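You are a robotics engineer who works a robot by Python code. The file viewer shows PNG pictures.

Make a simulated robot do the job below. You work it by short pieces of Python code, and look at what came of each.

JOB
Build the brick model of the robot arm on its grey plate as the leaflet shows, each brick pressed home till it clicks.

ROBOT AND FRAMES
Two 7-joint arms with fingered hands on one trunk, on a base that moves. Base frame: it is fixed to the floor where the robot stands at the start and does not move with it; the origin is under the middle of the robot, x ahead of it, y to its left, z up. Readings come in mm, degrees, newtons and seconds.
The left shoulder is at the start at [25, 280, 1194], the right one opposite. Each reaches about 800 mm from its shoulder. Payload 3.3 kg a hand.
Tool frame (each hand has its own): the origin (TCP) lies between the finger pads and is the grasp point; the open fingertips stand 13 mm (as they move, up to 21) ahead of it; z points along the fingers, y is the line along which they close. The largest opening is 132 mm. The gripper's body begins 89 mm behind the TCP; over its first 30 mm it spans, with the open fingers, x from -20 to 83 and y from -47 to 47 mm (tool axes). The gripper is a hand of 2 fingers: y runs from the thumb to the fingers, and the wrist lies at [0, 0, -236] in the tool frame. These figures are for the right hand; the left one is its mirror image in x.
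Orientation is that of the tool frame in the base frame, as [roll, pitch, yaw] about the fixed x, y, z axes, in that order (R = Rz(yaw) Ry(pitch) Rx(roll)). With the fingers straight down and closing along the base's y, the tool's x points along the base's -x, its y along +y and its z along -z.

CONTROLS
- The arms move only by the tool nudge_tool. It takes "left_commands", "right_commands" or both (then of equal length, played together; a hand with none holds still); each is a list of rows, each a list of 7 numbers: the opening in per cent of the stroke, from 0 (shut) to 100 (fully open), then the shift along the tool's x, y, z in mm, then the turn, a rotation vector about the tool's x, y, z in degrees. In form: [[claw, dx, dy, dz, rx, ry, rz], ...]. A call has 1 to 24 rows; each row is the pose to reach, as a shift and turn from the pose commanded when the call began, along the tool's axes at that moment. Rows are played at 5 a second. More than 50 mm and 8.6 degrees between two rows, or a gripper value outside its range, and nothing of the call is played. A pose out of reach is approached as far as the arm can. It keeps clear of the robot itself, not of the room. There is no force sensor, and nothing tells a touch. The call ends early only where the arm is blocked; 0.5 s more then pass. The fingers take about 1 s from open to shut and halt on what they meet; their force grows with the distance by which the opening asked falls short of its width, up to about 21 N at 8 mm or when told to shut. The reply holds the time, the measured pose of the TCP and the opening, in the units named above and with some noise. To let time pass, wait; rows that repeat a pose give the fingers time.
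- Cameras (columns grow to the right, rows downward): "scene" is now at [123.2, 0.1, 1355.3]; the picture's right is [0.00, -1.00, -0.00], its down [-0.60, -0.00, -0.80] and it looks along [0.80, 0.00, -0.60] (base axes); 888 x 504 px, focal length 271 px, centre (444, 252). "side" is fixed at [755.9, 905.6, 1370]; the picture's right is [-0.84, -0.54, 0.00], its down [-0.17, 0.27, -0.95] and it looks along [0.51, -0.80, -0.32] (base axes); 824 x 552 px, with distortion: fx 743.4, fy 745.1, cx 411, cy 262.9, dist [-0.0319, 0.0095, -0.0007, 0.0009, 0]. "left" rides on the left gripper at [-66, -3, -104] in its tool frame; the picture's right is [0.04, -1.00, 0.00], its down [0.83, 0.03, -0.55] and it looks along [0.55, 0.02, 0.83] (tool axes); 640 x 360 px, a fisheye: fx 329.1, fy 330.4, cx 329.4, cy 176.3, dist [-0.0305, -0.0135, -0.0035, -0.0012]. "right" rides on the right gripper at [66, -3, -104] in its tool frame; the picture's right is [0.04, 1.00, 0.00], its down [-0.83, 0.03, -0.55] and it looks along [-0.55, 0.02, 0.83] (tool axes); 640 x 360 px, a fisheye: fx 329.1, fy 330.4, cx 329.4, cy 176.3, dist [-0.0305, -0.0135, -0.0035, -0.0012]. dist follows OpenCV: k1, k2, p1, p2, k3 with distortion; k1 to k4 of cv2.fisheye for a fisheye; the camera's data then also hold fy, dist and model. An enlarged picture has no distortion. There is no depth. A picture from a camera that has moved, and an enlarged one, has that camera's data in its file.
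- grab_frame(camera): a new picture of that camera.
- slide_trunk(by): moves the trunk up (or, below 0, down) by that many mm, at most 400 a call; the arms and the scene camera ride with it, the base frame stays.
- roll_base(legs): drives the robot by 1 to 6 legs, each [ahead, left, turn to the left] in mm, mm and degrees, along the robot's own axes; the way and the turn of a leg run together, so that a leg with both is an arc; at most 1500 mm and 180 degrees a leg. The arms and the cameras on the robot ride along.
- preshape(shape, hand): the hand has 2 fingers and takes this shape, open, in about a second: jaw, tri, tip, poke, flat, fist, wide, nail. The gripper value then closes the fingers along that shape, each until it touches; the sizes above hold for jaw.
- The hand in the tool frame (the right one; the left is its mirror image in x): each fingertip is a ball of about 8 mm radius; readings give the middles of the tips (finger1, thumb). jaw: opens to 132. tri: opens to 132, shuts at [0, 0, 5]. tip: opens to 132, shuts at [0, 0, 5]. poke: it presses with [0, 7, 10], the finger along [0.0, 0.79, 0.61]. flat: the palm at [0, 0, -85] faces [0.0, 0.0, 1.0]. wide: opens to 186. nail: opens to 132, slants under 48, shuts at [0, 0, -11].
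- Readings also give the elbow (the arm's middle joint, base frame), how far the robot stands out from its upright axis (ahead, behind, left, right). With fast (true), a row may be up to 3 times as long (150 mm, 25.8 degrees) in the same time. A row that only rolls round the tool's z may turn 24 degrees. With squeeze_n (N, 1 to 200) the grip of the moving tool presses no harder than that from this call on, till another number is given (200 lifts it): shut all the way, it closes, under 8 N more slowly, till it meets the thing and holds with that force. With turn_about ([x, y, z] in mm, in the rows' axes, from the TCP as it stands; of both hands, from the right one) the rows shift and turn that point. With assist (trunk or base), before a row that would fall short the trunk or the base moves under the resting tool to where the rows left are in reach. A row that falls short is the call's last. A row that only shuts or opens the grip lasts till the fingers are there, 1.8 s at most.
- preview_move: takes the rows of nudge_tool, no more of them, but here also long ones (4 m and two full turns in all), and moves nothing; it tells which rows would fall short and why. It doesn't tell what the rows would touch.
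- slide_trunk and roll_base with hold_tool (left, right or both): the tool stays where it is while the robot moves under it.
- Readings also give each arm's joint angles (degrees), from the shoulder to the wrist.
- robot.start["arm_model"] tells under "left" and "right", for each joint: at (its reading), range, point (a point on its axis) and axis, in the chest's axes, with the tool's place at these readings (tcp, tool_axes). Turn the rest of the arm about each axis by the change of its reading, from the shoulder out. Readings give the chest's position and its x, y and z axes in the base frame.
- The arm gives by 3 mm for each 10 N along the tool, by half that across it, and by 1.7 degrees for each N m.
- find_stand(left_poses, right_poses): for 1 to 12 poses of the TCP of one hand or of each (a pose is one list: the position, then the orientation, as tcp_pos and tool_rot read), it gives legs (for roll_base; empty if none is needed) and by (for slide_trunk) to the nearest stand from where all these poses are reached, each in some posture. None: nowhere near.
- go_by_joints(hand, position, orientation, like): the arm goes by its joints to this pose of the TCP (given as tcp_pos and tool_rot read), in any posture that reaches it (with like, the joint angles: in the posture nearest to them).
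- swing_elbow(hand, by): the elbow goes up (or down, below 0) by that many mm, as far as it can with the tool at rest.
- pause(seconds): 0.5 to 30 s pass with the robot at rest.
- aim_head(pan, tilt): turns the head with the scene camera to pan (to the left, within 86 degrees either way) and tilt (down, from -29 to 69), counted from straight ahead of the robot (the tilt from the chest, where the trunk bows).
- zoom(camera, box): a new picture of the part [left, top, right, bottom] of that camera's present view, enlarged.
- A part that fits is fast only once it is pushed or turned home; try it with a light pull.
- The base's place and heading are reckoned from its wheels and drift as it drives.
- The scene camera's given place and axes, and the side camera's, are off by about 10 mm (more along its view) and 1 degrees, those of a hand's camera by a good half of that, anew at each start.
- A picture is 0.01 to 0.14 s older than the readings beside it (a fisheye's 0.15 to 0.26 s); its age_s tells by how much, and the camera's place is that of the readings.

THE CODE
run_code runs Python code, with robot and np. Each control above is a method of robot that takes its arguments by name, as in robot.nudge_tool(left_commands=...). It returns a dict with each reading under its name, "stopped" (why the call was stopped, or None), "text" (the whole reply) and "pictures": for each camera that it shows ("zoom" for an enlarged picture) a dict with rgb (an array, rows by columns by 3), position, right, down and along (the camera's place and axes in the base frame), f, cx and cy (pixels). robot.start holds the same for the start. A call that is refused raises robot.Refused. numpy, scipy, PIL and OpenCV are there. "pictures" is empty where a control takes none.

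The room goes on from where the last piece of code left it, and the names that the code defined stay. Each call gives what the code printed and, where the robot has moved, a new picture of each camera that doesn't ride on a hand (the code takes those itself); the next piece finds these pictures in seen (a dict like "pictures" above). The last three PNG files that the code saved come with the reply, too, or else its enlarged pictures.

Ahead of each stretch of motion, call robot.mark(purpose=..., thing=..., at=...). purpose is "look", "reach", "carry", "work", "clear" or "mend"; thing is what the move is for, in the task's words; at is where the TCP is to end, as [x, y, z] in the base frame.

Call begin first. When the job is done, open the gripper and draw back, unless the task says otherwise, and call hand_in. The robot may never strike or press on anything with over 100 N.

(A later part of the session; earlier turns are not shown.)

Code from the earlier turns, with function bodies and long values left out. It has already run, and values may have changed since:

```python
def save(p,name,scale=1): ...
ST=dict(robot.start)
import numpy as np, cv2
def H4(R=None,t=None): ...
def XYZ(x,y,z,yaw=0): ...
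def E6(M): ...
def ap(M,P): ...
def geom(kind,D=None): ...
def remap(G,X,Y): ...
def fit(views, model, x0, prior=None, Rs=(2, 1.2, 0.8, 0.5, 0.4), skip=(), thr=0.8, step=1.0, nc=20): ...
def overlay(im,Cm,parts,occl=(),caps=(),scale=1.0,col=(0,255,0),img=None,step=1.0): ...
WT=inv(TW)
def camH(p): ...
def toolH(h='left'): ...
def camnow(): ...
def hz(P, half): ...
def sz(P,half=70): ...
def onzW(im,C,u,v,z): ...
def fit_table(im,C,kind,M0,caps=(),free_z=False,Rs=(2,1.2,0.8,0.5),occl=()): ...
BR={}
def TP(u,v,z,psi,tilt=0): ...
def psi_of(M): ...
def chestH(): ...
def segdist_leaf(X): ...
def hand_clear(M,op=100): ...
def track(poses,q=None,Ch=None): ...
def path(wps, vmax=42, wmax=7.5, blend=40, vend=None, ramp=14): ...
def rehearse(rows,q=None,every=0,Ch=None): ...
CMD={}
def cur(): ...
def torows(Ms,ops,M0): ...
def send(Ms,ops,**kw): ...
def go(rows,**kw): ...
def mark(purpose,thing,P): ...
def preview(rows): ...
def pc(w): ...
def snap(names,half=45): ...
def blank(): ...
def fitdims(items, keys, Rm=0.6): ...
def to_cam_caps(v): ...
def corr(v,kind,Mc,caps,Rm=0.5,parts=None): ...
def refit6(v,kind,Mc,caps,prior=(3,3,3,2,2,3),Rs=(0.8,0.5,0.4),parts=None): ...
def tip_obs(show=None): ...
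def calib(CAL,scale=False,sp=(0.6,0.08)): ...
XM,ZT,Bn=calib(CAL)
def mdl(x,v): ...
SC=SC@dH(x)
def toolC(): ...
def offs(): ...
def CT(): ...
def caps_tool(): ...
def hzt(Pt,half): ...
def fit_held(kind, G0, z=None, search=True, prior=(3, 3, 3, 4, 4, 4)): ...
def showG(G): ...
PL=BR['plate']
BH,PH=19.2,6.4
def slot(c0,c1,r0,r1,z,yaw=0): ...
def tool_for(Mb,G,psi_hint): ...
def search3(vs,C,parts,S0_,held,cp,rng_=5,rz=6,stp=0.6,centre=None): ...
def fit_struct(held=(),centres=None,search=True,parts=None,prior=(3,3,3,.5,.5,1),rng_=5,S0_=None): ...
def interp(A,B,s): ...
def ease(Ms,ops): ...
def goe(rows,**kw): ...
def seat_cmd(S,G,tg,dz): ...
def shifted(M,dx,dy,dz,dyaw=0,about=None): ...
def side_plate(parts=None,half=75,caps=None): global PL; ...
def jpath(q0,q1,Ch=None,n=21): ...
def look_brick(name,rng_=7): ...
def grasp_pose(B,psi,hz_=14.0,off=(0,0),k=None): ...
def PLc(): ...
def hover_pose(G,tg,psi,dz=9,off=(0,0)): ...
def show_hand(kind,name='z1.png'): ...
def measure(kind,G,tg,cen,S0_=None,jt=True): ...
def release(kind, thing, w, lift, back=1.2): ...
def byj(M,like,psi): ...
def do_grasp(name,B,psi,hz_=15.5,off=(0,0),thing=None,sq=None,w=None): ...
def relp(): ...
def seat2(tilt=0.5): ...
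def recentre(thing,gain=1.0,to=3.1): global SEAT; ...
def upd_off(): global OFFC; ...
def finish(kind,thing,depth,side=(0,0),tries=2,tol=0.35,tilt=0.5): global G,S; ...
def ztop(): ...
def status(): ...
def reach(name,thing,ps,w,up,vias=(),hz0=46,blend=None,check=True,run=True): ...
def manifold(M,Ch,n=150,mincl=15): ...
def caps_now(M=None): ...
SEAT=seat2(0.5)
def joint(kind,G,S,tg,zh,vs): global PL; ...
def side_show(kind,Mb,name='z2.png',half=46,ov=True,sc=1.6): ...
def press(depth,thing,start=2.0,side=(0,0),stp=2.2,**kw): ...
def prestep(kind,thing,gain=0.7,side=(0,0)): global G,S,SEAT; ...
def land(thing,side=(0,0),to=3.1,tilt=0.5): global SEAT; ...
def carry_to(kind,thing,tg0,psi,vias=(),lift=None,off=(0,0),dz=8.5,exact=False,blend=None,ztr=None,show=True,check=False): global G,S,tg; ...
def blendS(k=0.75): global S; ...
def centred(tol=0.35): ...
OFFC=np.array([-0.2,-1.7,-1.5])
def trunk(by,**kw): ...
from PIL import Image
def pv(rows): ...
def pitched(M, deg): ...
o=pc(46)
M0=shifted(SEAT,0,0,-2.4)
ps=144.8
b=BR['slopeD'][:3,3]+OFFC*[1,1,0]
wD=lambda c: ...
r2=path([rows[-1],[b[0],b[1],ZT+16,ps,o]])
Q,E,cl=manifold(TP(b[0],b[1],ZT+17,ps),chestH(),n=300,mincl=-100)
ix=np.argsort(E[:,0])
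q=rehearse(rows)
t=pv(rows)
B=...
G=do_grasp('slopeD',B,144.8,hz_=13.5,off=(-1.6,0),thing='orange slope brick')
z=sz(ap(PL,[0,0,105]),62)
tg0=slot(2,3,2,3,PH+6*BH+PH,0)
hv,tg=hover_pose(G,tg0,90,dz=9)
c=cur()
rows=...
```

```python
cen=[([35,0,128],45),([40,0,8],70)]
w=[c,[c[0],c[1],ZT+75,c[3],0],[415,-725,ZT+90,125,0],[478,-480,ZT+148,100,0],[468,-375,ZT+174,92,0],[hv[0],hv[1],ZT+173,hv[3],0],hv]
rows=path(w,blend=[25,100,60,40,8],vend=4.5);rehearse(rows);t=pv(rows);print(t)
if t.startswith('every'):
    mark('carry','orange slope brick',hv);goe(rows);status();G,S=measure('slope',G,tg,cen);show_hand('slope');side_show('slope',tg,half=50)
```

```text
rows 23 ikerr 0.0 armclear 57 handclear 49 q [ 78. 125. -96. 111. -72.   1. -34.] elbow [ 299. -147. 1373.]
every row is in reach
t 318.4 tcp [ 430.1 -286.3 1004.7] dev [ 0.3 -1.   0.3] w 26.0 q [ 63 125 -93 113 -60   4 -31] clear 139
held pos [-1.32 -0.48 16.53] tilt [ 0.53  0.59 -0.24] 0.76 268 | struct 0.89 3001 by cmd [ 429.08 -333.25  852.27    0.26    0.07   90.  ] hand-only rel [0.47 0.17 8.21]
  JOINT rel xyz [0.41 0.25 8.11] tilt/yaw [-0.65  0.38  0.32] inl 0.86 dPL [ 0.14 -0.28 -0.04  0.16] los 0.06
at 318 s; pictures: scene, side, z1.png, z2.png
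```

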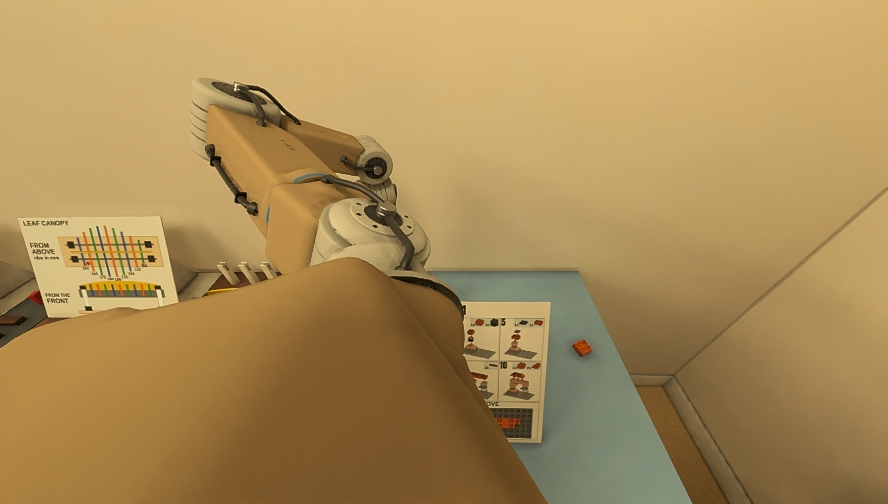

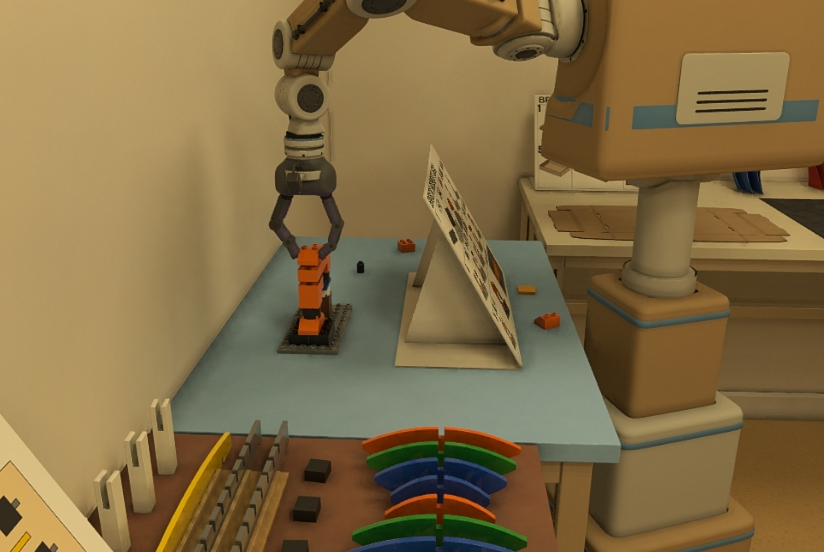

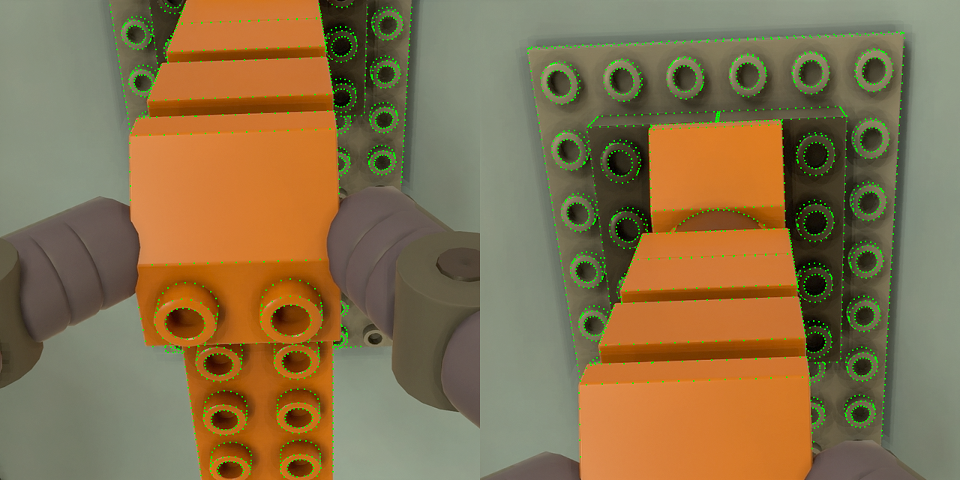

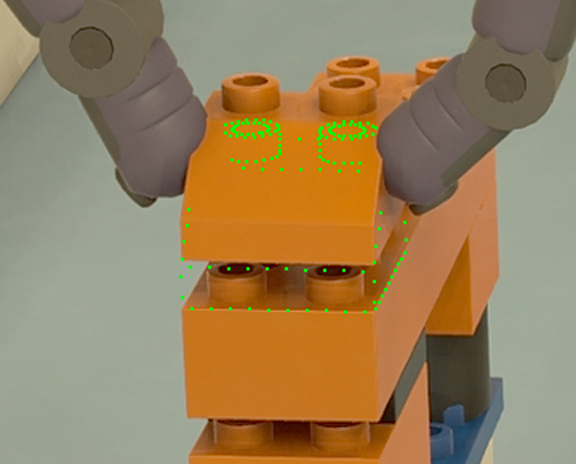

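```python
finish('slope','orange slope brick',6.5)
```

```text
t 319.9 tcp [ 430.  -286.1 1000. ] dev [-0.3 -0.7 -0.1] w 26.0 q [ 63 124 -94 112 -60   5 -32] clear 135
held pos [-1.29 -0.43 16.55] tilt [ 0.55  0.59 -0.42] 0.76 267 | struct 0.87 3027 by cmd [ 429.65 -332.86  851.81   -0.     -0.08   90.07] hand-only rel [-0.03 -0.09  3.52]
  JOINT rel xyz [ 0.1  -0.06  3.75] tilt/yaw [-0.05  0.38  0.08] inl 0.86 dPL [ 0.29 -0.32 -0.11  0.18] los -0.26
t 321.6 tcp [ 430.7 -286.   995. ] dev [-0.4 -1.3 -4.7] w 26.6 q [ 63 123 -96 111 -59   4 -32] clear 136
held pos [-1.19 -0.44 15.56] tilt [ 0.5   0.81 -0.36] 0.75 270 | struct 0.87 3002 by cmd [ 429.31 -332.83  846.84    0.17   -0.1    90.04] hand-only rel [-0.13 -0.04 -0.14]
  JOINT rel xyz [-0.03 -0.03  0.03] tilt/yaw [-0.23  0.82  0.12] inl 0.86 dPL [-0.02  0.07  0.01  0.15] los -0.15
at 322 s; pictures: scene, side, z2.png
```

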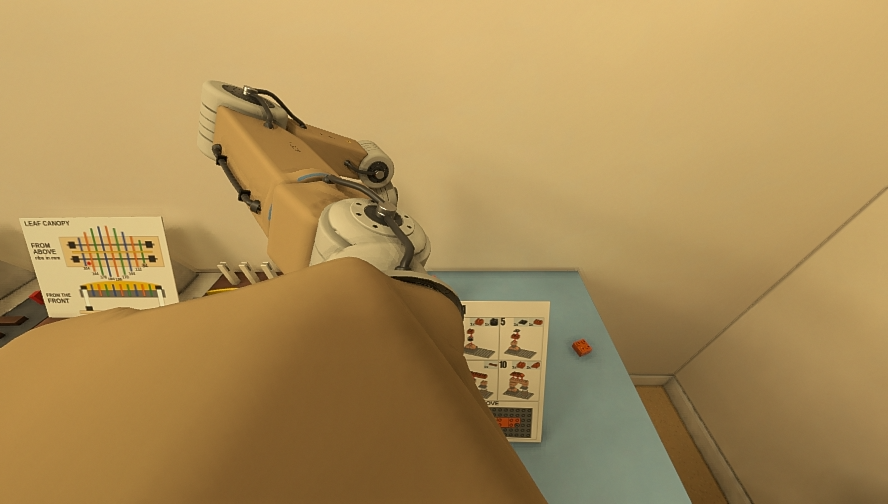

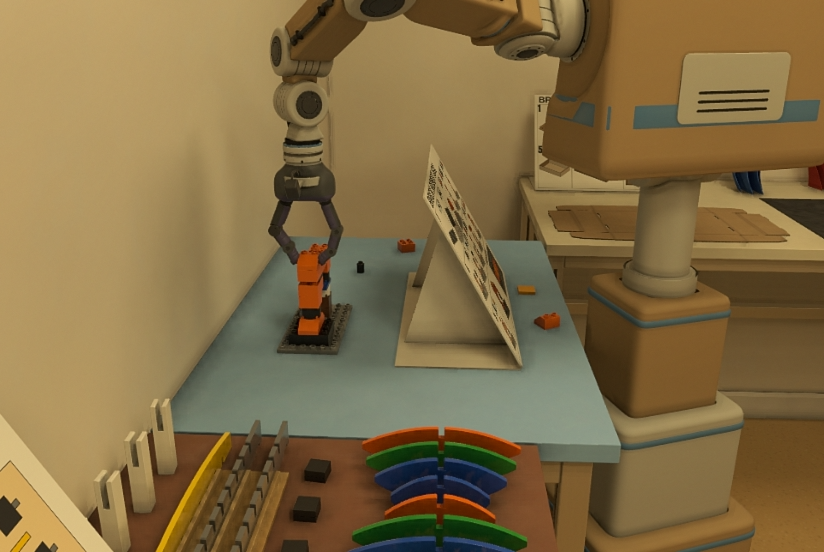

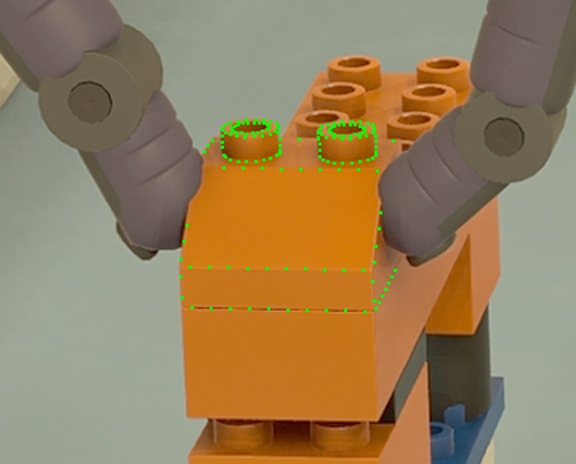

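```python
o=pc(46);M0=shifted(SEAT,0,0,-1.2);c=[*M0[:3,3],90,o];ps=111.5
b=BR['o2x2C'][:3,3]+np.array([-3,0,0])
wf=lambda c:[c,[c[0],c[1],ZT+174,90,o],[455,-400,ZT+165,94,o],[460,-500,ZT+138,98,o],[410,-735,ZT+90,107,o],[b[0],b[1],ZT+74,ps,o],[b[0],b[1],ZT+46,ps,o]]
rows=path(wf(c),blend=[12,40,50,80,22],vend=10);q=rehearse(rows);r2=path([rows[-1],[b[0],b[1],ZT+16,ps,o]]);rehearse(r2,q);t=pv(np.vstack([rows,r2]));print(t)
Q,E,cl=manifold(TP(b[0],b[1],ZT+17,ps),chestH(),n=300,mincl=-100)
ix=np.argsort(Q[:,0])
for i in ix[::max(1,len(ix)//12)]: print(ps,np.round(Q[i]),np.round(E[i]),round(cl[i]))
if t.startswith('every'):
    release('slope','orange slope brick',46,30)
    rows=path(wf(cur()),blend=[12,40,50,80,22],vend=10)
    mark('reach','orange 2x2 brick',[b[0],b[1],ZT+20]);goe(rows);status();print(np.round(ap(WT,ST['left_elbow'])));B=look_brick('o2x2C')
    rehearse(path([cur(),[b[0],b[1],ZT+16,ps,o]]))
```

```text
rows 18 ikerr 0.0 armclear 71 handclear 93 q [ 71.  24. -83.  42. -76. -11.  17.] elbow [ 281. -580. 1257.]
rows 3 ikerr 0.0 armclear 51 handclear 101 q [ 69.  20. -86.  33. -71.  -8.  13.] elbow [ 263. -587. 1243.]
every row is in reach
111.5 [ 33.   3.   5.  61.  -2. -94. -92.] [ 185. -527. 1116.] -40
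111.5 [  34.    2.    0.   59.   24.  -93. -114.] [ 178. -536. 1120.] -23
111.5 [  38.   -0.   -1.   53.   45.  -91. -132.] [ 172. -552. 1132.] -8
111.5 [  43.   -3.    4.   44.   61.  -84. -150.] [ 165. -576. 1153.] 14
111.5 [ 58.  19. -40.  28. -74. -46.  -9.] [ 262. -572. 1213.] 25
111.5 [ 63.  19. -62.  28. -75. -27.   0.] [ 261. -582. 1229.] 40
111.5 [ 66.  20. -75.  30. -73. -16.   7.] [ 262. -585. 1237.] 46
111.5 [ 71.  20. -94.  36. -69.  -2.  18.] [ 266. -588. 1249.] 56
111.5 [ 79.  -9. 124.  47.  56.  15. 136.] [ 181. -637. 1275.] 74
111.5 [ 83.  -7. 134.  51.  48.  20. 127.] [ 185. -639. 1288.] 75
111.5 [ 86.  -5. 145.  55.  38.  24. 118.] [ 192. -639. 1300.] 75
111.5 [ 86.  -5. 145.  55.  38.  24. 118.] [ 192. -639. 1300.] 75
111.5 [  86.   17. -145.   55.  -38.   25.   54.] [ 265. -604. 1301.] 74
t 328.1 tcp [ 299.8 -769.9  898.4] dev [-1.5  0.5  0.5] w 46.7 q [  78   26 -102   53  -69    1   30] clear 86
[ 292. -579. 1280.]
o2x2C inl 0.88 405 by cmd [ 301.32 -772.07  851.96   -0.4     0.19   21.62] stored [ 303.83 -771.04  852.9    21.53]
rows 3 ikerr 0.0 armclear 62 handclear 101 q [  74.   22. -105.   43.  -65.    4.   26.] elbow [ 275. -590. 1259.]
at 328 s; pictures: scene, side, z1.png
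```

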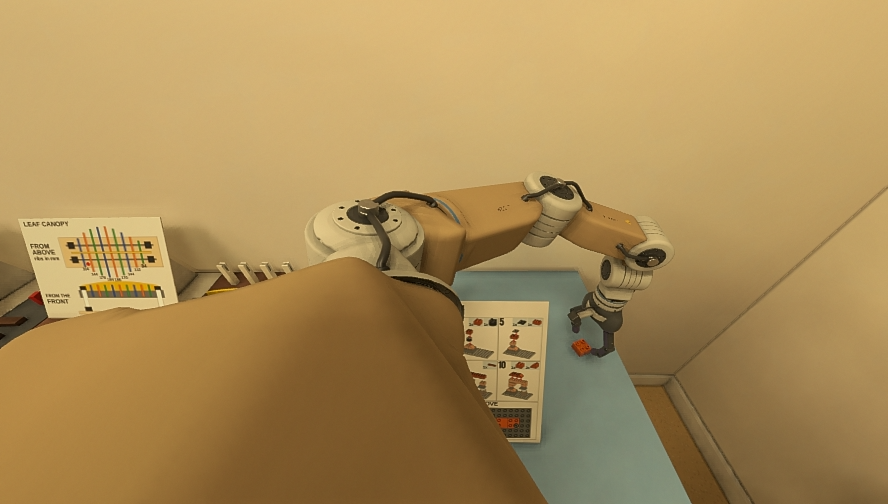

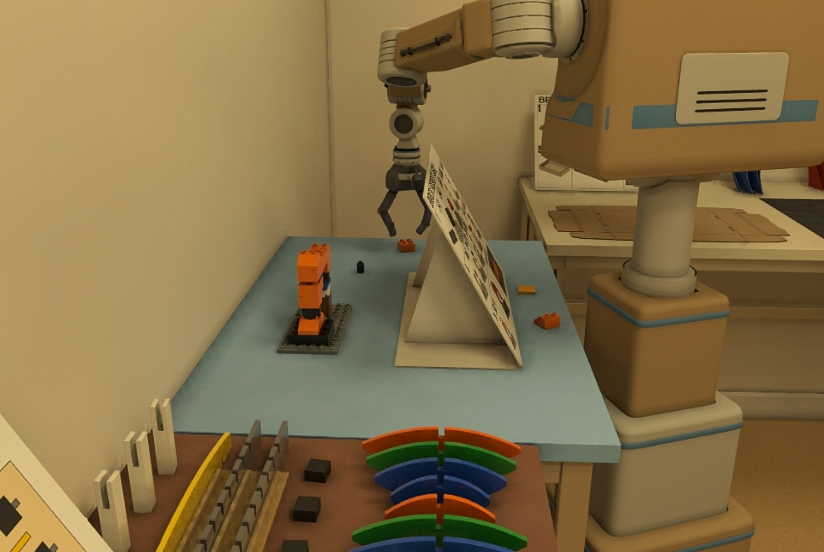

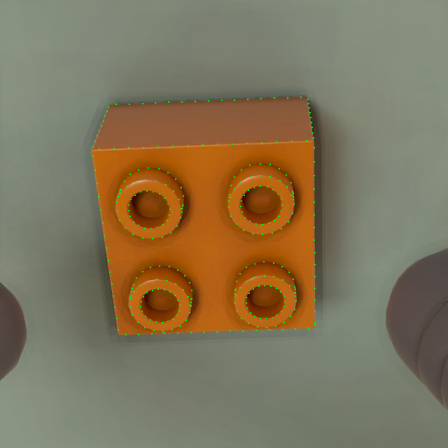

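```python
G=do_grasp('o2x2C',B,111.5,hz_=14,thing='orange 2x2 brick')
side_plate(caps=())
tg0=slot(4,5,2,3,PH+6*BH+PH,0)
hv,tg=hover_pose(G,tg0,90,dz=9,off=(-4,0));print(hv)
c=cur();cen=[([12,0,135],50),([10,0,8],75)]
w=[c,[c[0],c[1],ZT+72,c[3],0],[415,-730,ZT+90,107,0],[465,-490,ZT+150,96,0],[450,-400,ZT+168,92,0],[hv[0],hv[1]-12,ZT+168,hv[3],0],hv]
rows=path(w,blend=[25,80,50,40,12],vend=4.5);rehearse(rows);t=pv(rows);print(t);print(np.round(rows[-9:,:4]-[0,0,ZT,0],1))
if t.startswith('every'):
    mark('carry','orange 2x2 brick',hv);goe(rows);status();G,S=measure('2x2',G,tg,cen);show_hand('2x2');side_show('2x2',tg,half=50)
```

```text
t 330.6 tcp [ 300.6 -771.6  870.5] dev [-0.5  0.5  0.5] w 28.6 q [  74   24 -104   47  -65    2   28] clear 66
held pos [-0.09 -1.37 18.91] tilt [-0.56  0.19  0.31] 0.89 366
plate moved [-0.17  0.2   0.05] inl 0.83 now [ 429.82 -331.19  852.9     0.      0.     90.01]
[np.float64(428.2446977253138), np.float64(-320.9931446353175), np.float64(1007.3113081572734), np.float64(90.32003474021072), 0]
rows 20 ikerr 0.0 armclear 73 handclear 97 q [ 83. 120. -96. 113. -78.  -1. -27.] elbow [ 315. -162. 1357.]
every row is in reach
[[ 459.8 -464.2  155.    94.9]
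 [ 455.1 -431.2  161.7   93.4]
 [ 449.1 -402.4  165.9   92.3]
 [ 442.6 -377.8  167.8   91.5]
 [ 436.2 -357.5  168.    90.9]
 [ 431.  -341.3  167.9   90.5]
 [ 428.4 -329.7  163.7   90.3]
 [ 428.2 -323.8  157.6   90.3]
 [ 428.2 -321.   154.4   90.3]]
t 336.2 tcp [ 428.2 -321.2 1005.9] dev [0.2 0.1 1.4] w 28.3 q [ 62 121 -88 115 -64   3 -24] clear 141
held pos [ 0.26 -1.32 19.11] tilt [-0.39  0.56  0.15] 0.74 367 | struct 0.86 2397 by cmd [ 428.91 -334.19  851.66    0.29    0.16   89.93] hand-only rel [-3.43  0.05  8.58]
  JOINT rel xyz [-3.41  0.04  8.49] tilt/yaw [0.02 0.25 0.2 ] inl 0.85 dPL [ 0.21 -0.75 -0.04  0.08] los 0.23
at 336 s; pictures: scene, side, z1.png, z2.png
```

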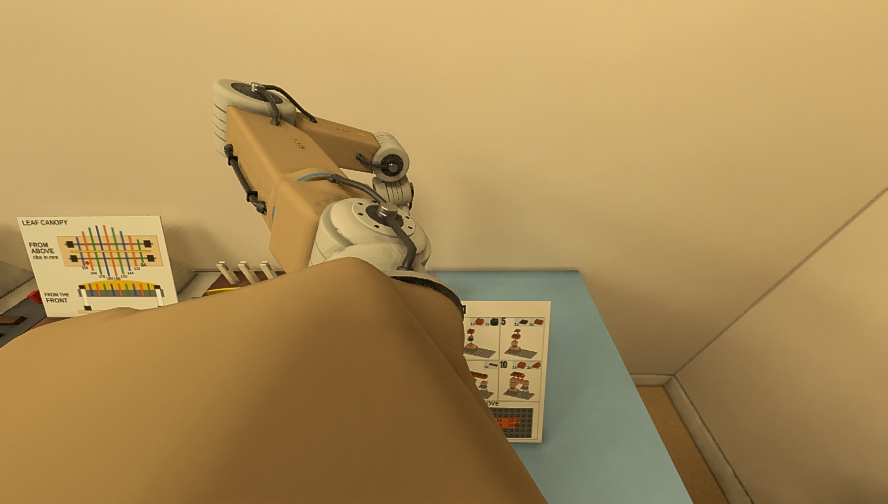

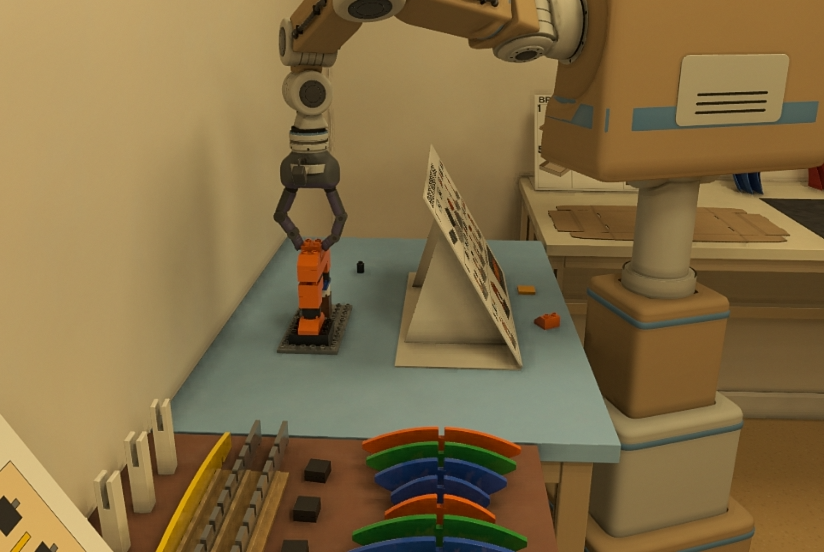

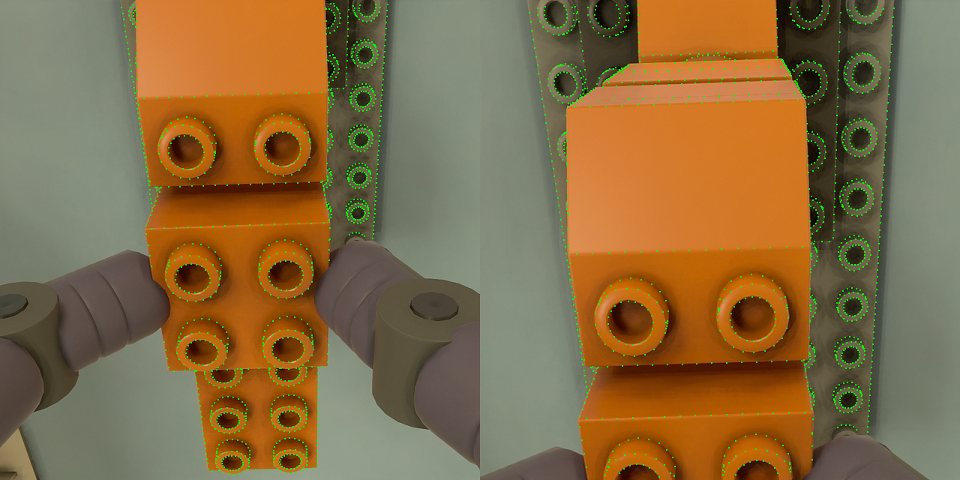

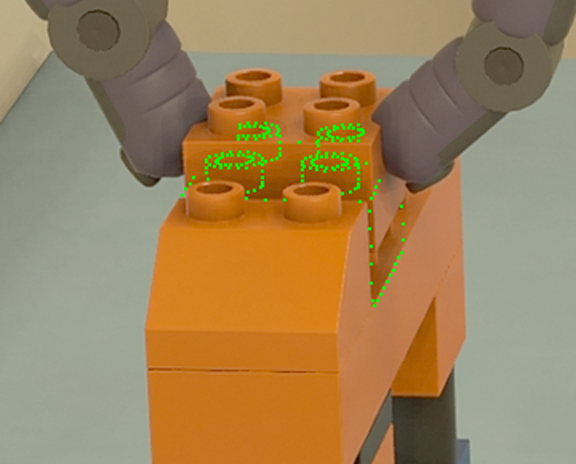

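```python
finish('2x2','orange 2x2 brick',6.3,side=(-0.9,0))
```

```text
t 337.8 tcp [ 428.5 -318.  1002.3] dev [ 0.4 -0.2 -0.4] w 28.5 q [ 62 121 -90 115 -62   3 -24] clear 140
held pos [-0.28 -1.34 18.89] tilt [-0.35 -0.58  0.29] 0.7 366 | struct 0.89 2298 by cmd [ 428.83 -333.32  851.59    0.31    0.06   89.71] hand-only rel [-0.14  0.04  3.45]
  JOINT rel xyz [0.   0.02 3.73] tilt/yaw [ 0.06 -0.74  0.12] inl 0.86 dPL [-0.05 -0.12  0.01  0.07] los -0.31
t 339.5 tcp [ 429.1 -317.   998.4] dev [-0.6 -0.9 -5.9] w 28.8 q [ 62 120 -91 114 -61   2 -25] clear 138
held pos [-0.13 -1.13 17.53] tilt [-0.4   0.19  0.33] 0.73 371 | struct 0.88 2260 by cmd [ 428.37 -333.5   847.18    0.43    0.04   89.71] hand-only rel [-0.05  0.03 -0.19]
  JOINT rel xyz [0.07 0.   0.08] tilt/yaw [-0.06  0.1   0.1 ] inl 0.85 dPL [-0.04  0.11  0.01  0.06] los -0.32
at 340 s; pictures: scene, side, z2.png
```

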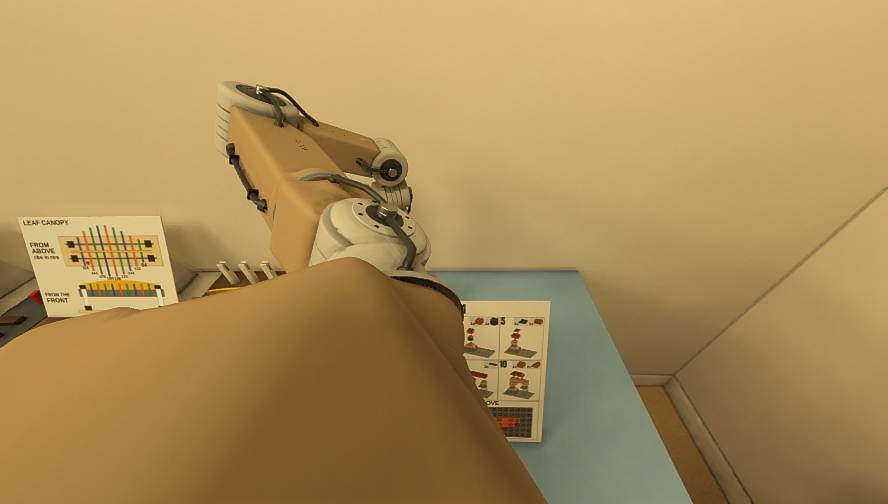

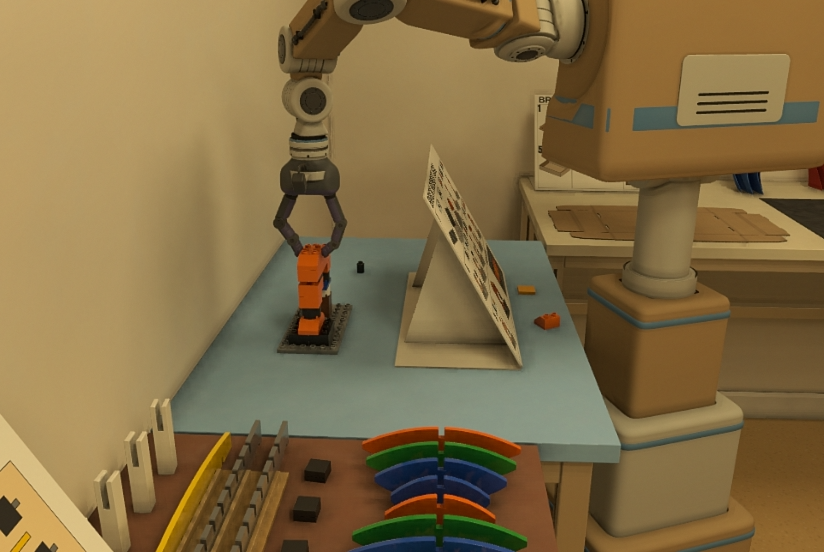

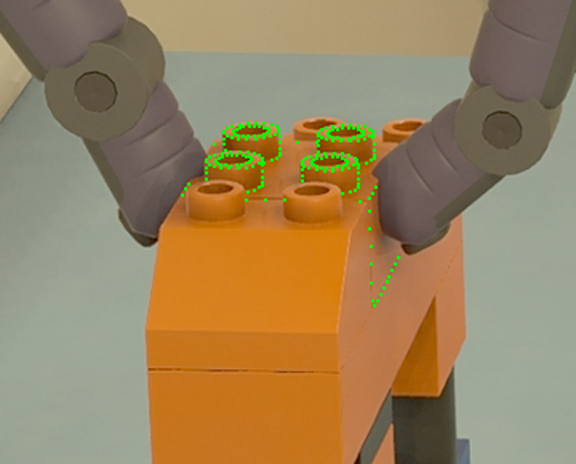

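```python
BR['slopeC']=XYZ(40,-372.4,ZT,-61.5)
z=sz([40,-372.4,ZT+10],40);im=overlay(z,SC,[('slope',BR['slopeC'])]);save(im,'z1.png')
for dz in (110,132):
  Ch=H4(None,[0,0,dz])@chestH()
  for (u,v,zz,ps) in ((42,-260,55,114),(40,-320,55,117),(40,-372,46,118.5),(40,-372,17,118.5)):
    Q,E,cl=manifold(TP(u,v,ZT+zz,ps),Ch,n=400,mincl=-100)
    ang=np.degrees(np.arctan2(E[:,1]-(v-365)/2,E[:,0]-73));ix=np.argsort(ang);print('dz',dz,'pose',u,v,zz,len(Q),'hand',round(hand_clear(TP(u,v,ZT+zz,ps),pc(46))))
    last=-999
    for i in ix:
        if ang[i]-last>16: print('    ',round(ang[i]),np.round(Q[i]),np.round(E[i]),round(cl[i]));last=ang[i]
```

```text
dz 110 pose 42 -260 55 198 hand 42
     -47 [  23.   13. -145.  116.  -76.  -87.  133.] [ 185. -433. 1179.] 25
     13 [  -5.   39. -130.  115.   82.  -62.  -43.] [ 251. -270. 1216.] 31
     29 [158. 136.  76. 116.  70. -56. -51.] [ 248. -214. 1244.] 59
     46 [137. 137. 105. 117.  58. -51. -59.] [ 222. -160. 1277.] 98
     62 [121. 145. 129. 118.  45. -47. -68.] [ 177. -119. 1308.] 139
dz 110 pose 40 -320 55 227 hand 45
     -57 [  34.    7. -145.  119.  -79.  -76.  143.] [ 172. -493. 1198.] 48
     -40 [  33.   18. -139.  121.  -61.  -79.  114.] [ 222. -469. 1205.] 25
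     -6 [  16.   31. -145.  119.   80.  -75.  -26.] [ 252. -362. 1199.] 14
     10 [   4.   37. -128.  119.   79.  -71.  -40.] [ 256. -309. 1207.] 22
     27 [ -12.   41. -106.  120.   73.  -67.  -51.] [ 247. -253. 1221.] 36
     43 [-29.  40. -83. 120.  65. -63. -61.] [ 223. -201. 1239.] 58
     60 [-44.  34. -61. 121.  56. -60. -71.] [ 183. -156. 1260.] 97
     76 [-56.  24. -42. 122.  46. -56. -81.] [ 127. -126. 1283.] 147
     92 [-64.  12. -28. 122.  36. -54. -90.] [  65. -115. 1303.] 147
dz 110 pose 40 -372 46 263 hand 41
     -54 [  46.    8. -145.  119.  -56.  -67.  122.] [ 196. -536. 1233.] 62
     -33 [  38.   22. -130.  119.  -56.  -71.  102.] [ 243. -480. 1221.] 37
     -17 [  30.   32. -119.  120.  -49.  -74.   81.] [ 271. -430. 1219.] 31
     -1 [  19.   41. -110.  121.  -23.  -76.   47.] [ 290. -372. 1225.] 27
     15 [   4.   44. -104.  121.   24.  -76.   -4.] [ 283. -311. 1225.] 29
     31 [168. 138.  91. 120.  44. -74. -35.] [ 252. -259. 1221.] 36
     48 [154. 144. 106. 119.  56. -71. -59.] [ 211. -217. 1222.] 45
     65 [-38.  28. -58. 119.  57. -67. -76.] [ 162. -181. 1231.] 79
     92 [-52.  10. -34. 120.  49. -62. -98.] [  65. -152. 1255.] 143
     109 [ -57.   -4.  -22.  120.   42.  -59. -110.] [   0. -159. 1273.] 143
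     126 [ -60.  -18.  -10.  121.   34.  -56. -121.] [ -59. -186. 1290.] 143
dz 110 pose 40 -372 17 249 hand 27
     -45 [  43.   14. -145.  113.  -36.  -65.   97.] [ 221. -514. 1228.] 48
     -28 [  37.   25. -134.  113.  -31.  -68.   78.] [ 256. -467. 1223.] 32
     -12 [  28.   34. -123.  114.  -20.  -70.   54.] [ 278. -412. 1220.] 21
     4 [  15.   41. -110.  114.   -3.  -71.   27.] [ 284. -353. 1220.] 18
     21 [ -2.  43. -94. 114.  15. -71.  -2.] [ 270. -294. 1220.] 23
     37 [162. 140. 102. 113.  27. -69. -27.] [ 240. -244. 1221.] 37
     55 [-32.  33. -60. 113.  35. -66. -50.] [ 192. -198. 1227.] 58
     72 [-43.  23. -45. 113.  37. -63. -68.] [ 138. -170. 1236.] 100
     89 [-50.  11. -32. 113.  36. -60. -84.] [  77. -157. 1248.] 129
     108 [ -55.   -4.  -18.  113.   31.  -56. -100.] [   6. -164. 1263.] 129
     125 [ -57.  -17.   -7.  114.   26.  -54. -113.] [ -50. -190. 1277.] 129
dz 132 pose 42 -260 55 154 hand 42
     -3 [   8.   34. -145.  110.   72.  -66.  -19.] [ 251. -322. 1223.] 38
     15 [  -7.   42. -122.  110.   66.  -60.  -32.] [ 258. -263. 1245.] 58
     32 [-26.  44. -94. 111.  57. -54. -44.] [ 245. -205. 1271.] 82
     48 [135. 139. 112. 112.  48. -50. -54.] [ 213. -156. 1298.] 114
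     65 [-59.  32. -46. 113.  37. -45. -65.] [ 164. -119. 1325.] 146
dz 132 pose 40 -320 55 187 hand 45
     -15 [  25.   33. -145.  116.   36.  -74.   16.] [ 272. -395. 1235.] 41
     2 [  11.   39. -130.  116.   50.  -71.  -10.] [ 273. -334. 1236.] 43
     19 [  -4.   42. -111.  115.   54.  -67.  -28.] [ 264. -277. 1243.] 53
     35 [159. 138.  91. 115.  52. -64. -43.] [ 242. -225. 1255.] 71
     52 [142. 143. 114. 116.  47. -60. -56.] [ 204. -176. 1272.] 96
     68 [-51.  28. -47. 116.  41. -56. -69.] [ 153. -141. 1290.] 137
     85 [-59.  16. -31. 117.  33. -53. -80.] [  92. -123. 1309.] 147
dz 132 pose 40 -372 46 262 hand 41
     -46 [  44.   13. -145.  115.  -40.  -66.  102.] [ 216. -519. 1252.] 72
     -29 [  37.   25. -134.  115.  -35.  -69.   82.] [ 255. -470. 1245.] 54
     -13 [  28.   34. -122.  115.  -24.  -71.   58.] [ 279. -415. 1243.] 43
     5 [  14.   42. -109.  116.   -3.  -72.   25.] [ 286. -349. 1244.] 39
     22 [ -3.  43. -94. 116.  19. -72.  -6.] [ 270. -289. 1243.] 46
     38 [-19.  40. -77. 115.  33. -70. -32.] [ 237. -239. 1244.] 60
     54 [-32.  33. -62. 115.  39. -67. -52.] [ 195. -199. 1249.] 77
     71 [-42.  24. -47. 115.  41. -64. -70.] [ 141. -170. 1258.] 115
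     87 [-50.  13. -34. 115.  39. -61. -85.] [  82. -156. 1270.] 143
     105 [ -55.   -1.  -21.  115.   35.  -57. -100.] [  16. -160. 1285.] 143
     123 [ -57.  -16.   -9.  115.   29.  -55. -113.] [ -46. -185. 1300.] 143
dz 132 pose 40 -372 17 266 hand 27
     -40 [  41.   16. -145.  108.  -26.  -63.   86.] [ 226. -500. 1245.] 59
     -23 [  33.   27. -133.  108.  -20.  -65.   64.] [ 259. -448. 1239.] 41
     -7 [  23.   35. -120.  108.  -10.  -67.   42.] [ 275. -392. 1237.] 31
     10 [   9.   40. -104.  108.    2.  -67.   18.] [ 274. -334. 1236.] 31
     26 [ -7.  41. -87. 108.  13. -67.  -6.] [ 256. -279. 1237.] 40
     42 [-22.  37. -70. 108.  22. -65. -28.] [ 223. -232. 1240.] 58
     59 [-34.  30. -54. 108.  27. -62. -48.] [ 177. -194. 1246.] 82
     82 [-46.  15. -35. 107.  29. -58. -72.] [ 101. -166. 1259.] 129
     100 [-51.   3. -22. 108.  27. -55. -88.] [  38. -165. 1271.] 129
     118 [ -54.  -11.   -9.  108.   24.  -52. -104.] [ -23. -184. 1283.] 129
at 340 s; pictures: z1.png
```

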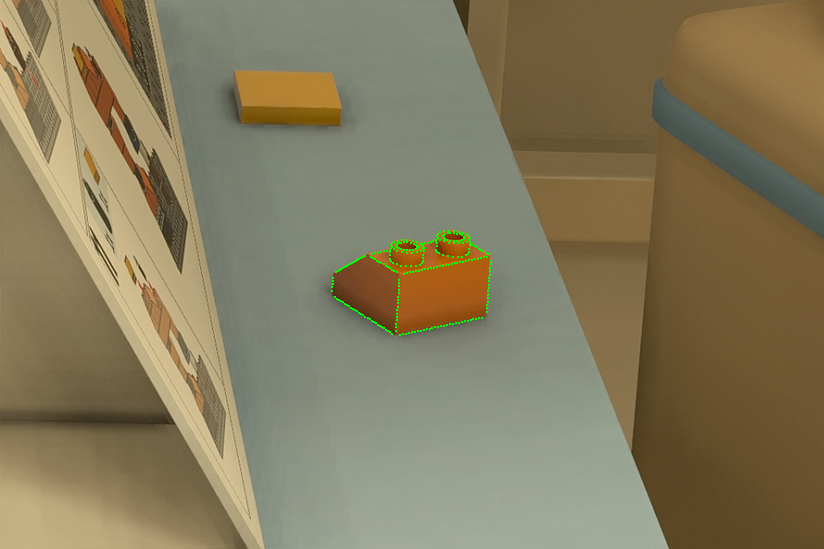

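```python
release('2x2','orange 2x2 brick',46,132)
trunk(132)
o=pc(46);c=cur();ps=118.5;b=BR['slopeC'][:3,3]+np.array([1,1,0])
wf=lambda c:[c,[400,-90,ZT+190,96,o],[55,-100,ZT+85,108,o],[42,-260,ZT+58,114,o],[b[0],b[1],ZT+46,ps,o]]
rows=path(wf(c),blend=[90,80,50],vend=10);q=rehearse(rows,every=2);r2=path([rows[-1],[b[0],b[1],ZT+16,ps,o]]);rehearse(r2,q);t=pv(np.vstack([rows,r2]));print(t)
```

```text
trunk [-757.0, 4.0] tool moved [ -0.5   0.3 132.9] chest [-161.57 -442.38 1476.4    -0.12    0.11  -70.19]
t 343.3 tcp [ 428.7 -316.8 1130.4] dev [-0.8 -0.5 -0.8] w 45.9 q [ 32 121 -82 116 -39   6 -19] clear 143
rows 23 ikerr 192.7 armclear 69 handclear 40 q [ 106.  146. -146.  132.  -63.  -19.   -8.] elbow [ 199.  -98. 1390.]
    [ 427. -305. 1125.   90.] [ 32. 121. -84. 115. -38.   6. -20.] 0 143
    [ 419. -242. 1101.   92.] [  34.  122. -101.  111.  -25.    7.  -28.] 0 151
    [ 409. -167. 1072.   94.] [  40.  120. -122.  102.  -11.   11.  -34.] 0 161
    [ 372. -105. 1039.   97.] [  57.  122. -146.   95.   -5.   11.  -40.] 0 165
    [ 298.  -93. 1012.  100.] [  79.  144. -146.  100.  -27.   -0.  -59.] 0 120
    [220. -95. 988. 102.] [  84.  146. -146.  104.  -40.   -6.  -55.] 42 93
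    [142. -97. 964. 105.] [  88.  146. -146.  106.  -52.  -10.  -48.] 93 73
    [  71. -121.  940.  108.] [  82.  146. -146.  115.  -48.   -8.  -42.] 149 86
    [  47. -195.  922.  112.] [  88.  146. -146.  124.  -53.  -16.  -29.] 164 78
    [  42. -275.  910.  115.] [  96.  146. -146.  129.  -58.  -19.  -19.] 173 77
    [  41. -343.  902.  117.] [ 104.  146. -146.  132.  -63.  -21.  -10.] 185 75
    [  41. -371.  899.  118.] [ 106.  146. -146.  132.  -63.  -19.   -8.] 193 74
rows 3 ikerr 213.7 armclear 59 handclear 26 q [ 108.  146. -146.  126.  -63.  -16.  -12.] elbow [ 200. -100. 1383.]
every row is in reach
at 343 s; pictures: scene, side
```

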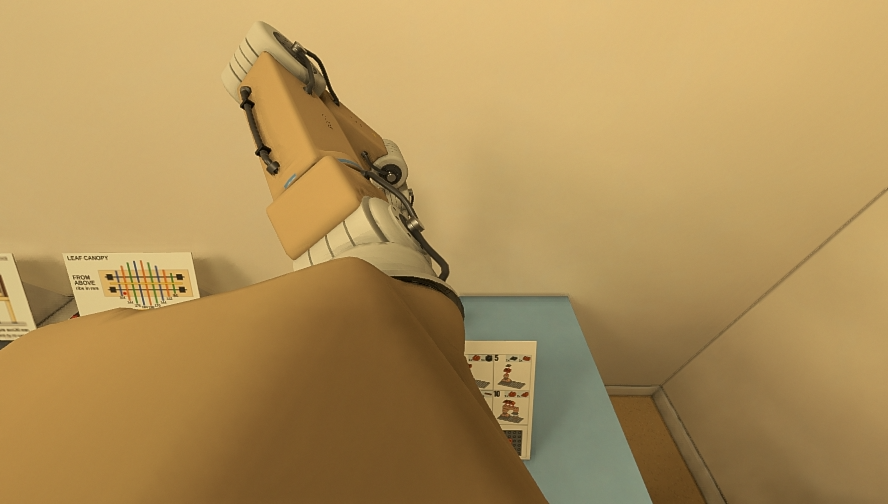

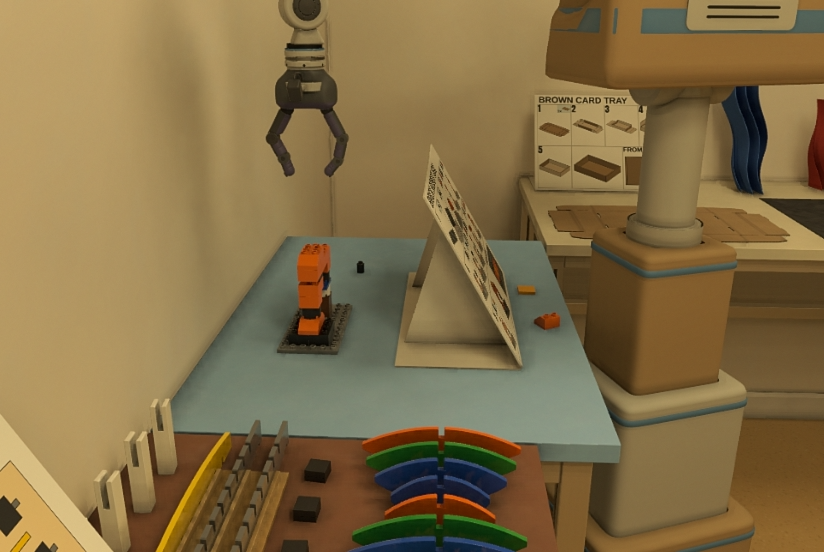

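```python
rows=path(wf(c),blend=[90,80,50],vend=11,vmax=47,ramp=16)
Ms,ops=ease([TP(*r[:4],r[5]) for r in rows],[r[4] for r in rows]);print(len(rows),len(Ms))
t=robot.preview_move(left_commands=torows(Ms[-24:],ops[-24:],CMD['M']))['text'].split('\nleft fingertips')[0];print(t)
if t.startswith('every') and len(Ms)<=24:
    mark('reach','orange slope brick',[b[0],b[1],ZT+20]);send(Ms,ops);status();print(np.round(ap(WT,ST['left_elbow'])));B=look_brick('slopeC')
    rehearse(path([cur(),[b[0],b[1],ZT+16,ps,o]]))
```

```text
21 24
every row is in reach
t 349.8 tcp [  40.5 -370.8  898.2] dev [-0.8  0.1  0.7] w 45.9 q [-19  40 -79 115  36 -69 -34] clear 60
[ 236. -241. 1246.]
slopeC inl 0.82 322 by cmd [  39.43 -370.96  851.5    -0.06    0.03  -61.3 ] stored [  40.  -372.4  852.9  -61.5]
rows 3 ikerr 0.0 armclear 58 handclear 26 q [-23.  37. -69. 108.  21. -65. -28.] elbow [ 222. -230. 1240.]
at 350 s; pictures: scene, side, z1.png
```

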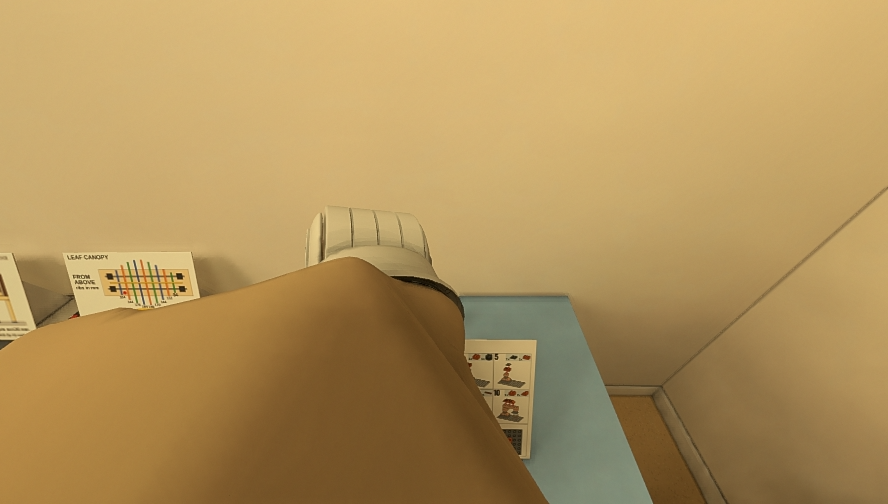

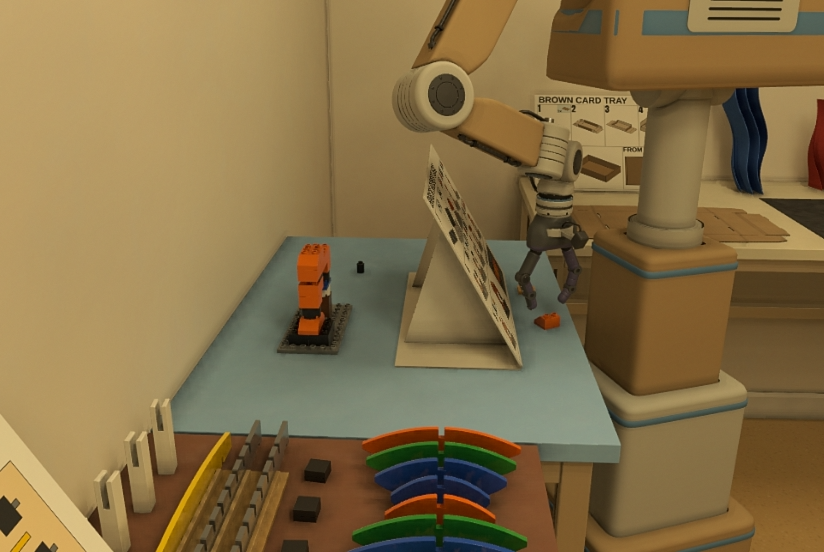

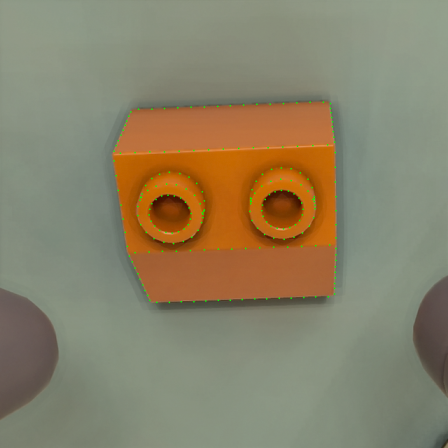

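```python
a=robot.grab_frame(camera='left')['pictures']['left']['rgb']
Image.fromarray(a).resize((1280,720),Image.LANCZOS).save('z2.png')
z=sz([60,-529,ZT+3],35)
f=lambda x,v:(SC,H4(None,[x[0],x[1],0])@BR['tile']@XYZ(0,0,0,x[2]),[('tile',np.eye(4))],(),())
best=None
for x0 in [(a_,b_,c_) for a_ in(-4,0,4) for b_ in(-12,-6,0,6,12) for c_ in(-6,0,6)]:
    x,info=fit([z],f,np.array(x0,float),prior=np.array([10,20,10.]),Rs=(2,1.2,0.8,0.6),step=2,nc=12)
    if best is None or info['inl']>best[1]['inl']: best=(x,info)
x,info=best;Bt=f(x,0)[1];print('tile',E6(Bt),info['inl'],geom('tile')['h'],geom('tile')['a'],geom('tile')['b'])
save(overlay(z,SC,[('tile',Bt)]),'z3.png')
G=do_grasp('slopeC',B,118.5,hz_=13.5,off=(-1.6,0),thing='orange slope brick');print(np.round(ap(WT,ST['left_elbow'])))
```

```text
tile [  59.72 -529.42  852.9     0.      0.     -0.63] 0.66 6.15 15.72 15.72
t 352.1 tcp [  38.5 -367.8  871.5] dev [-1.6 -0.7 -1.5] w 26.9 q [-22  37 -72 108  26 -64 -29] clear 58
held pos [ 2.5   1.03 17.92] tilt [ 0.25 -0.72 -0.05] 0.74 284
[ 221. -233. 1242.]
at 352 s; pictures: scene, side, z2.png, z3.png, z1.png
```

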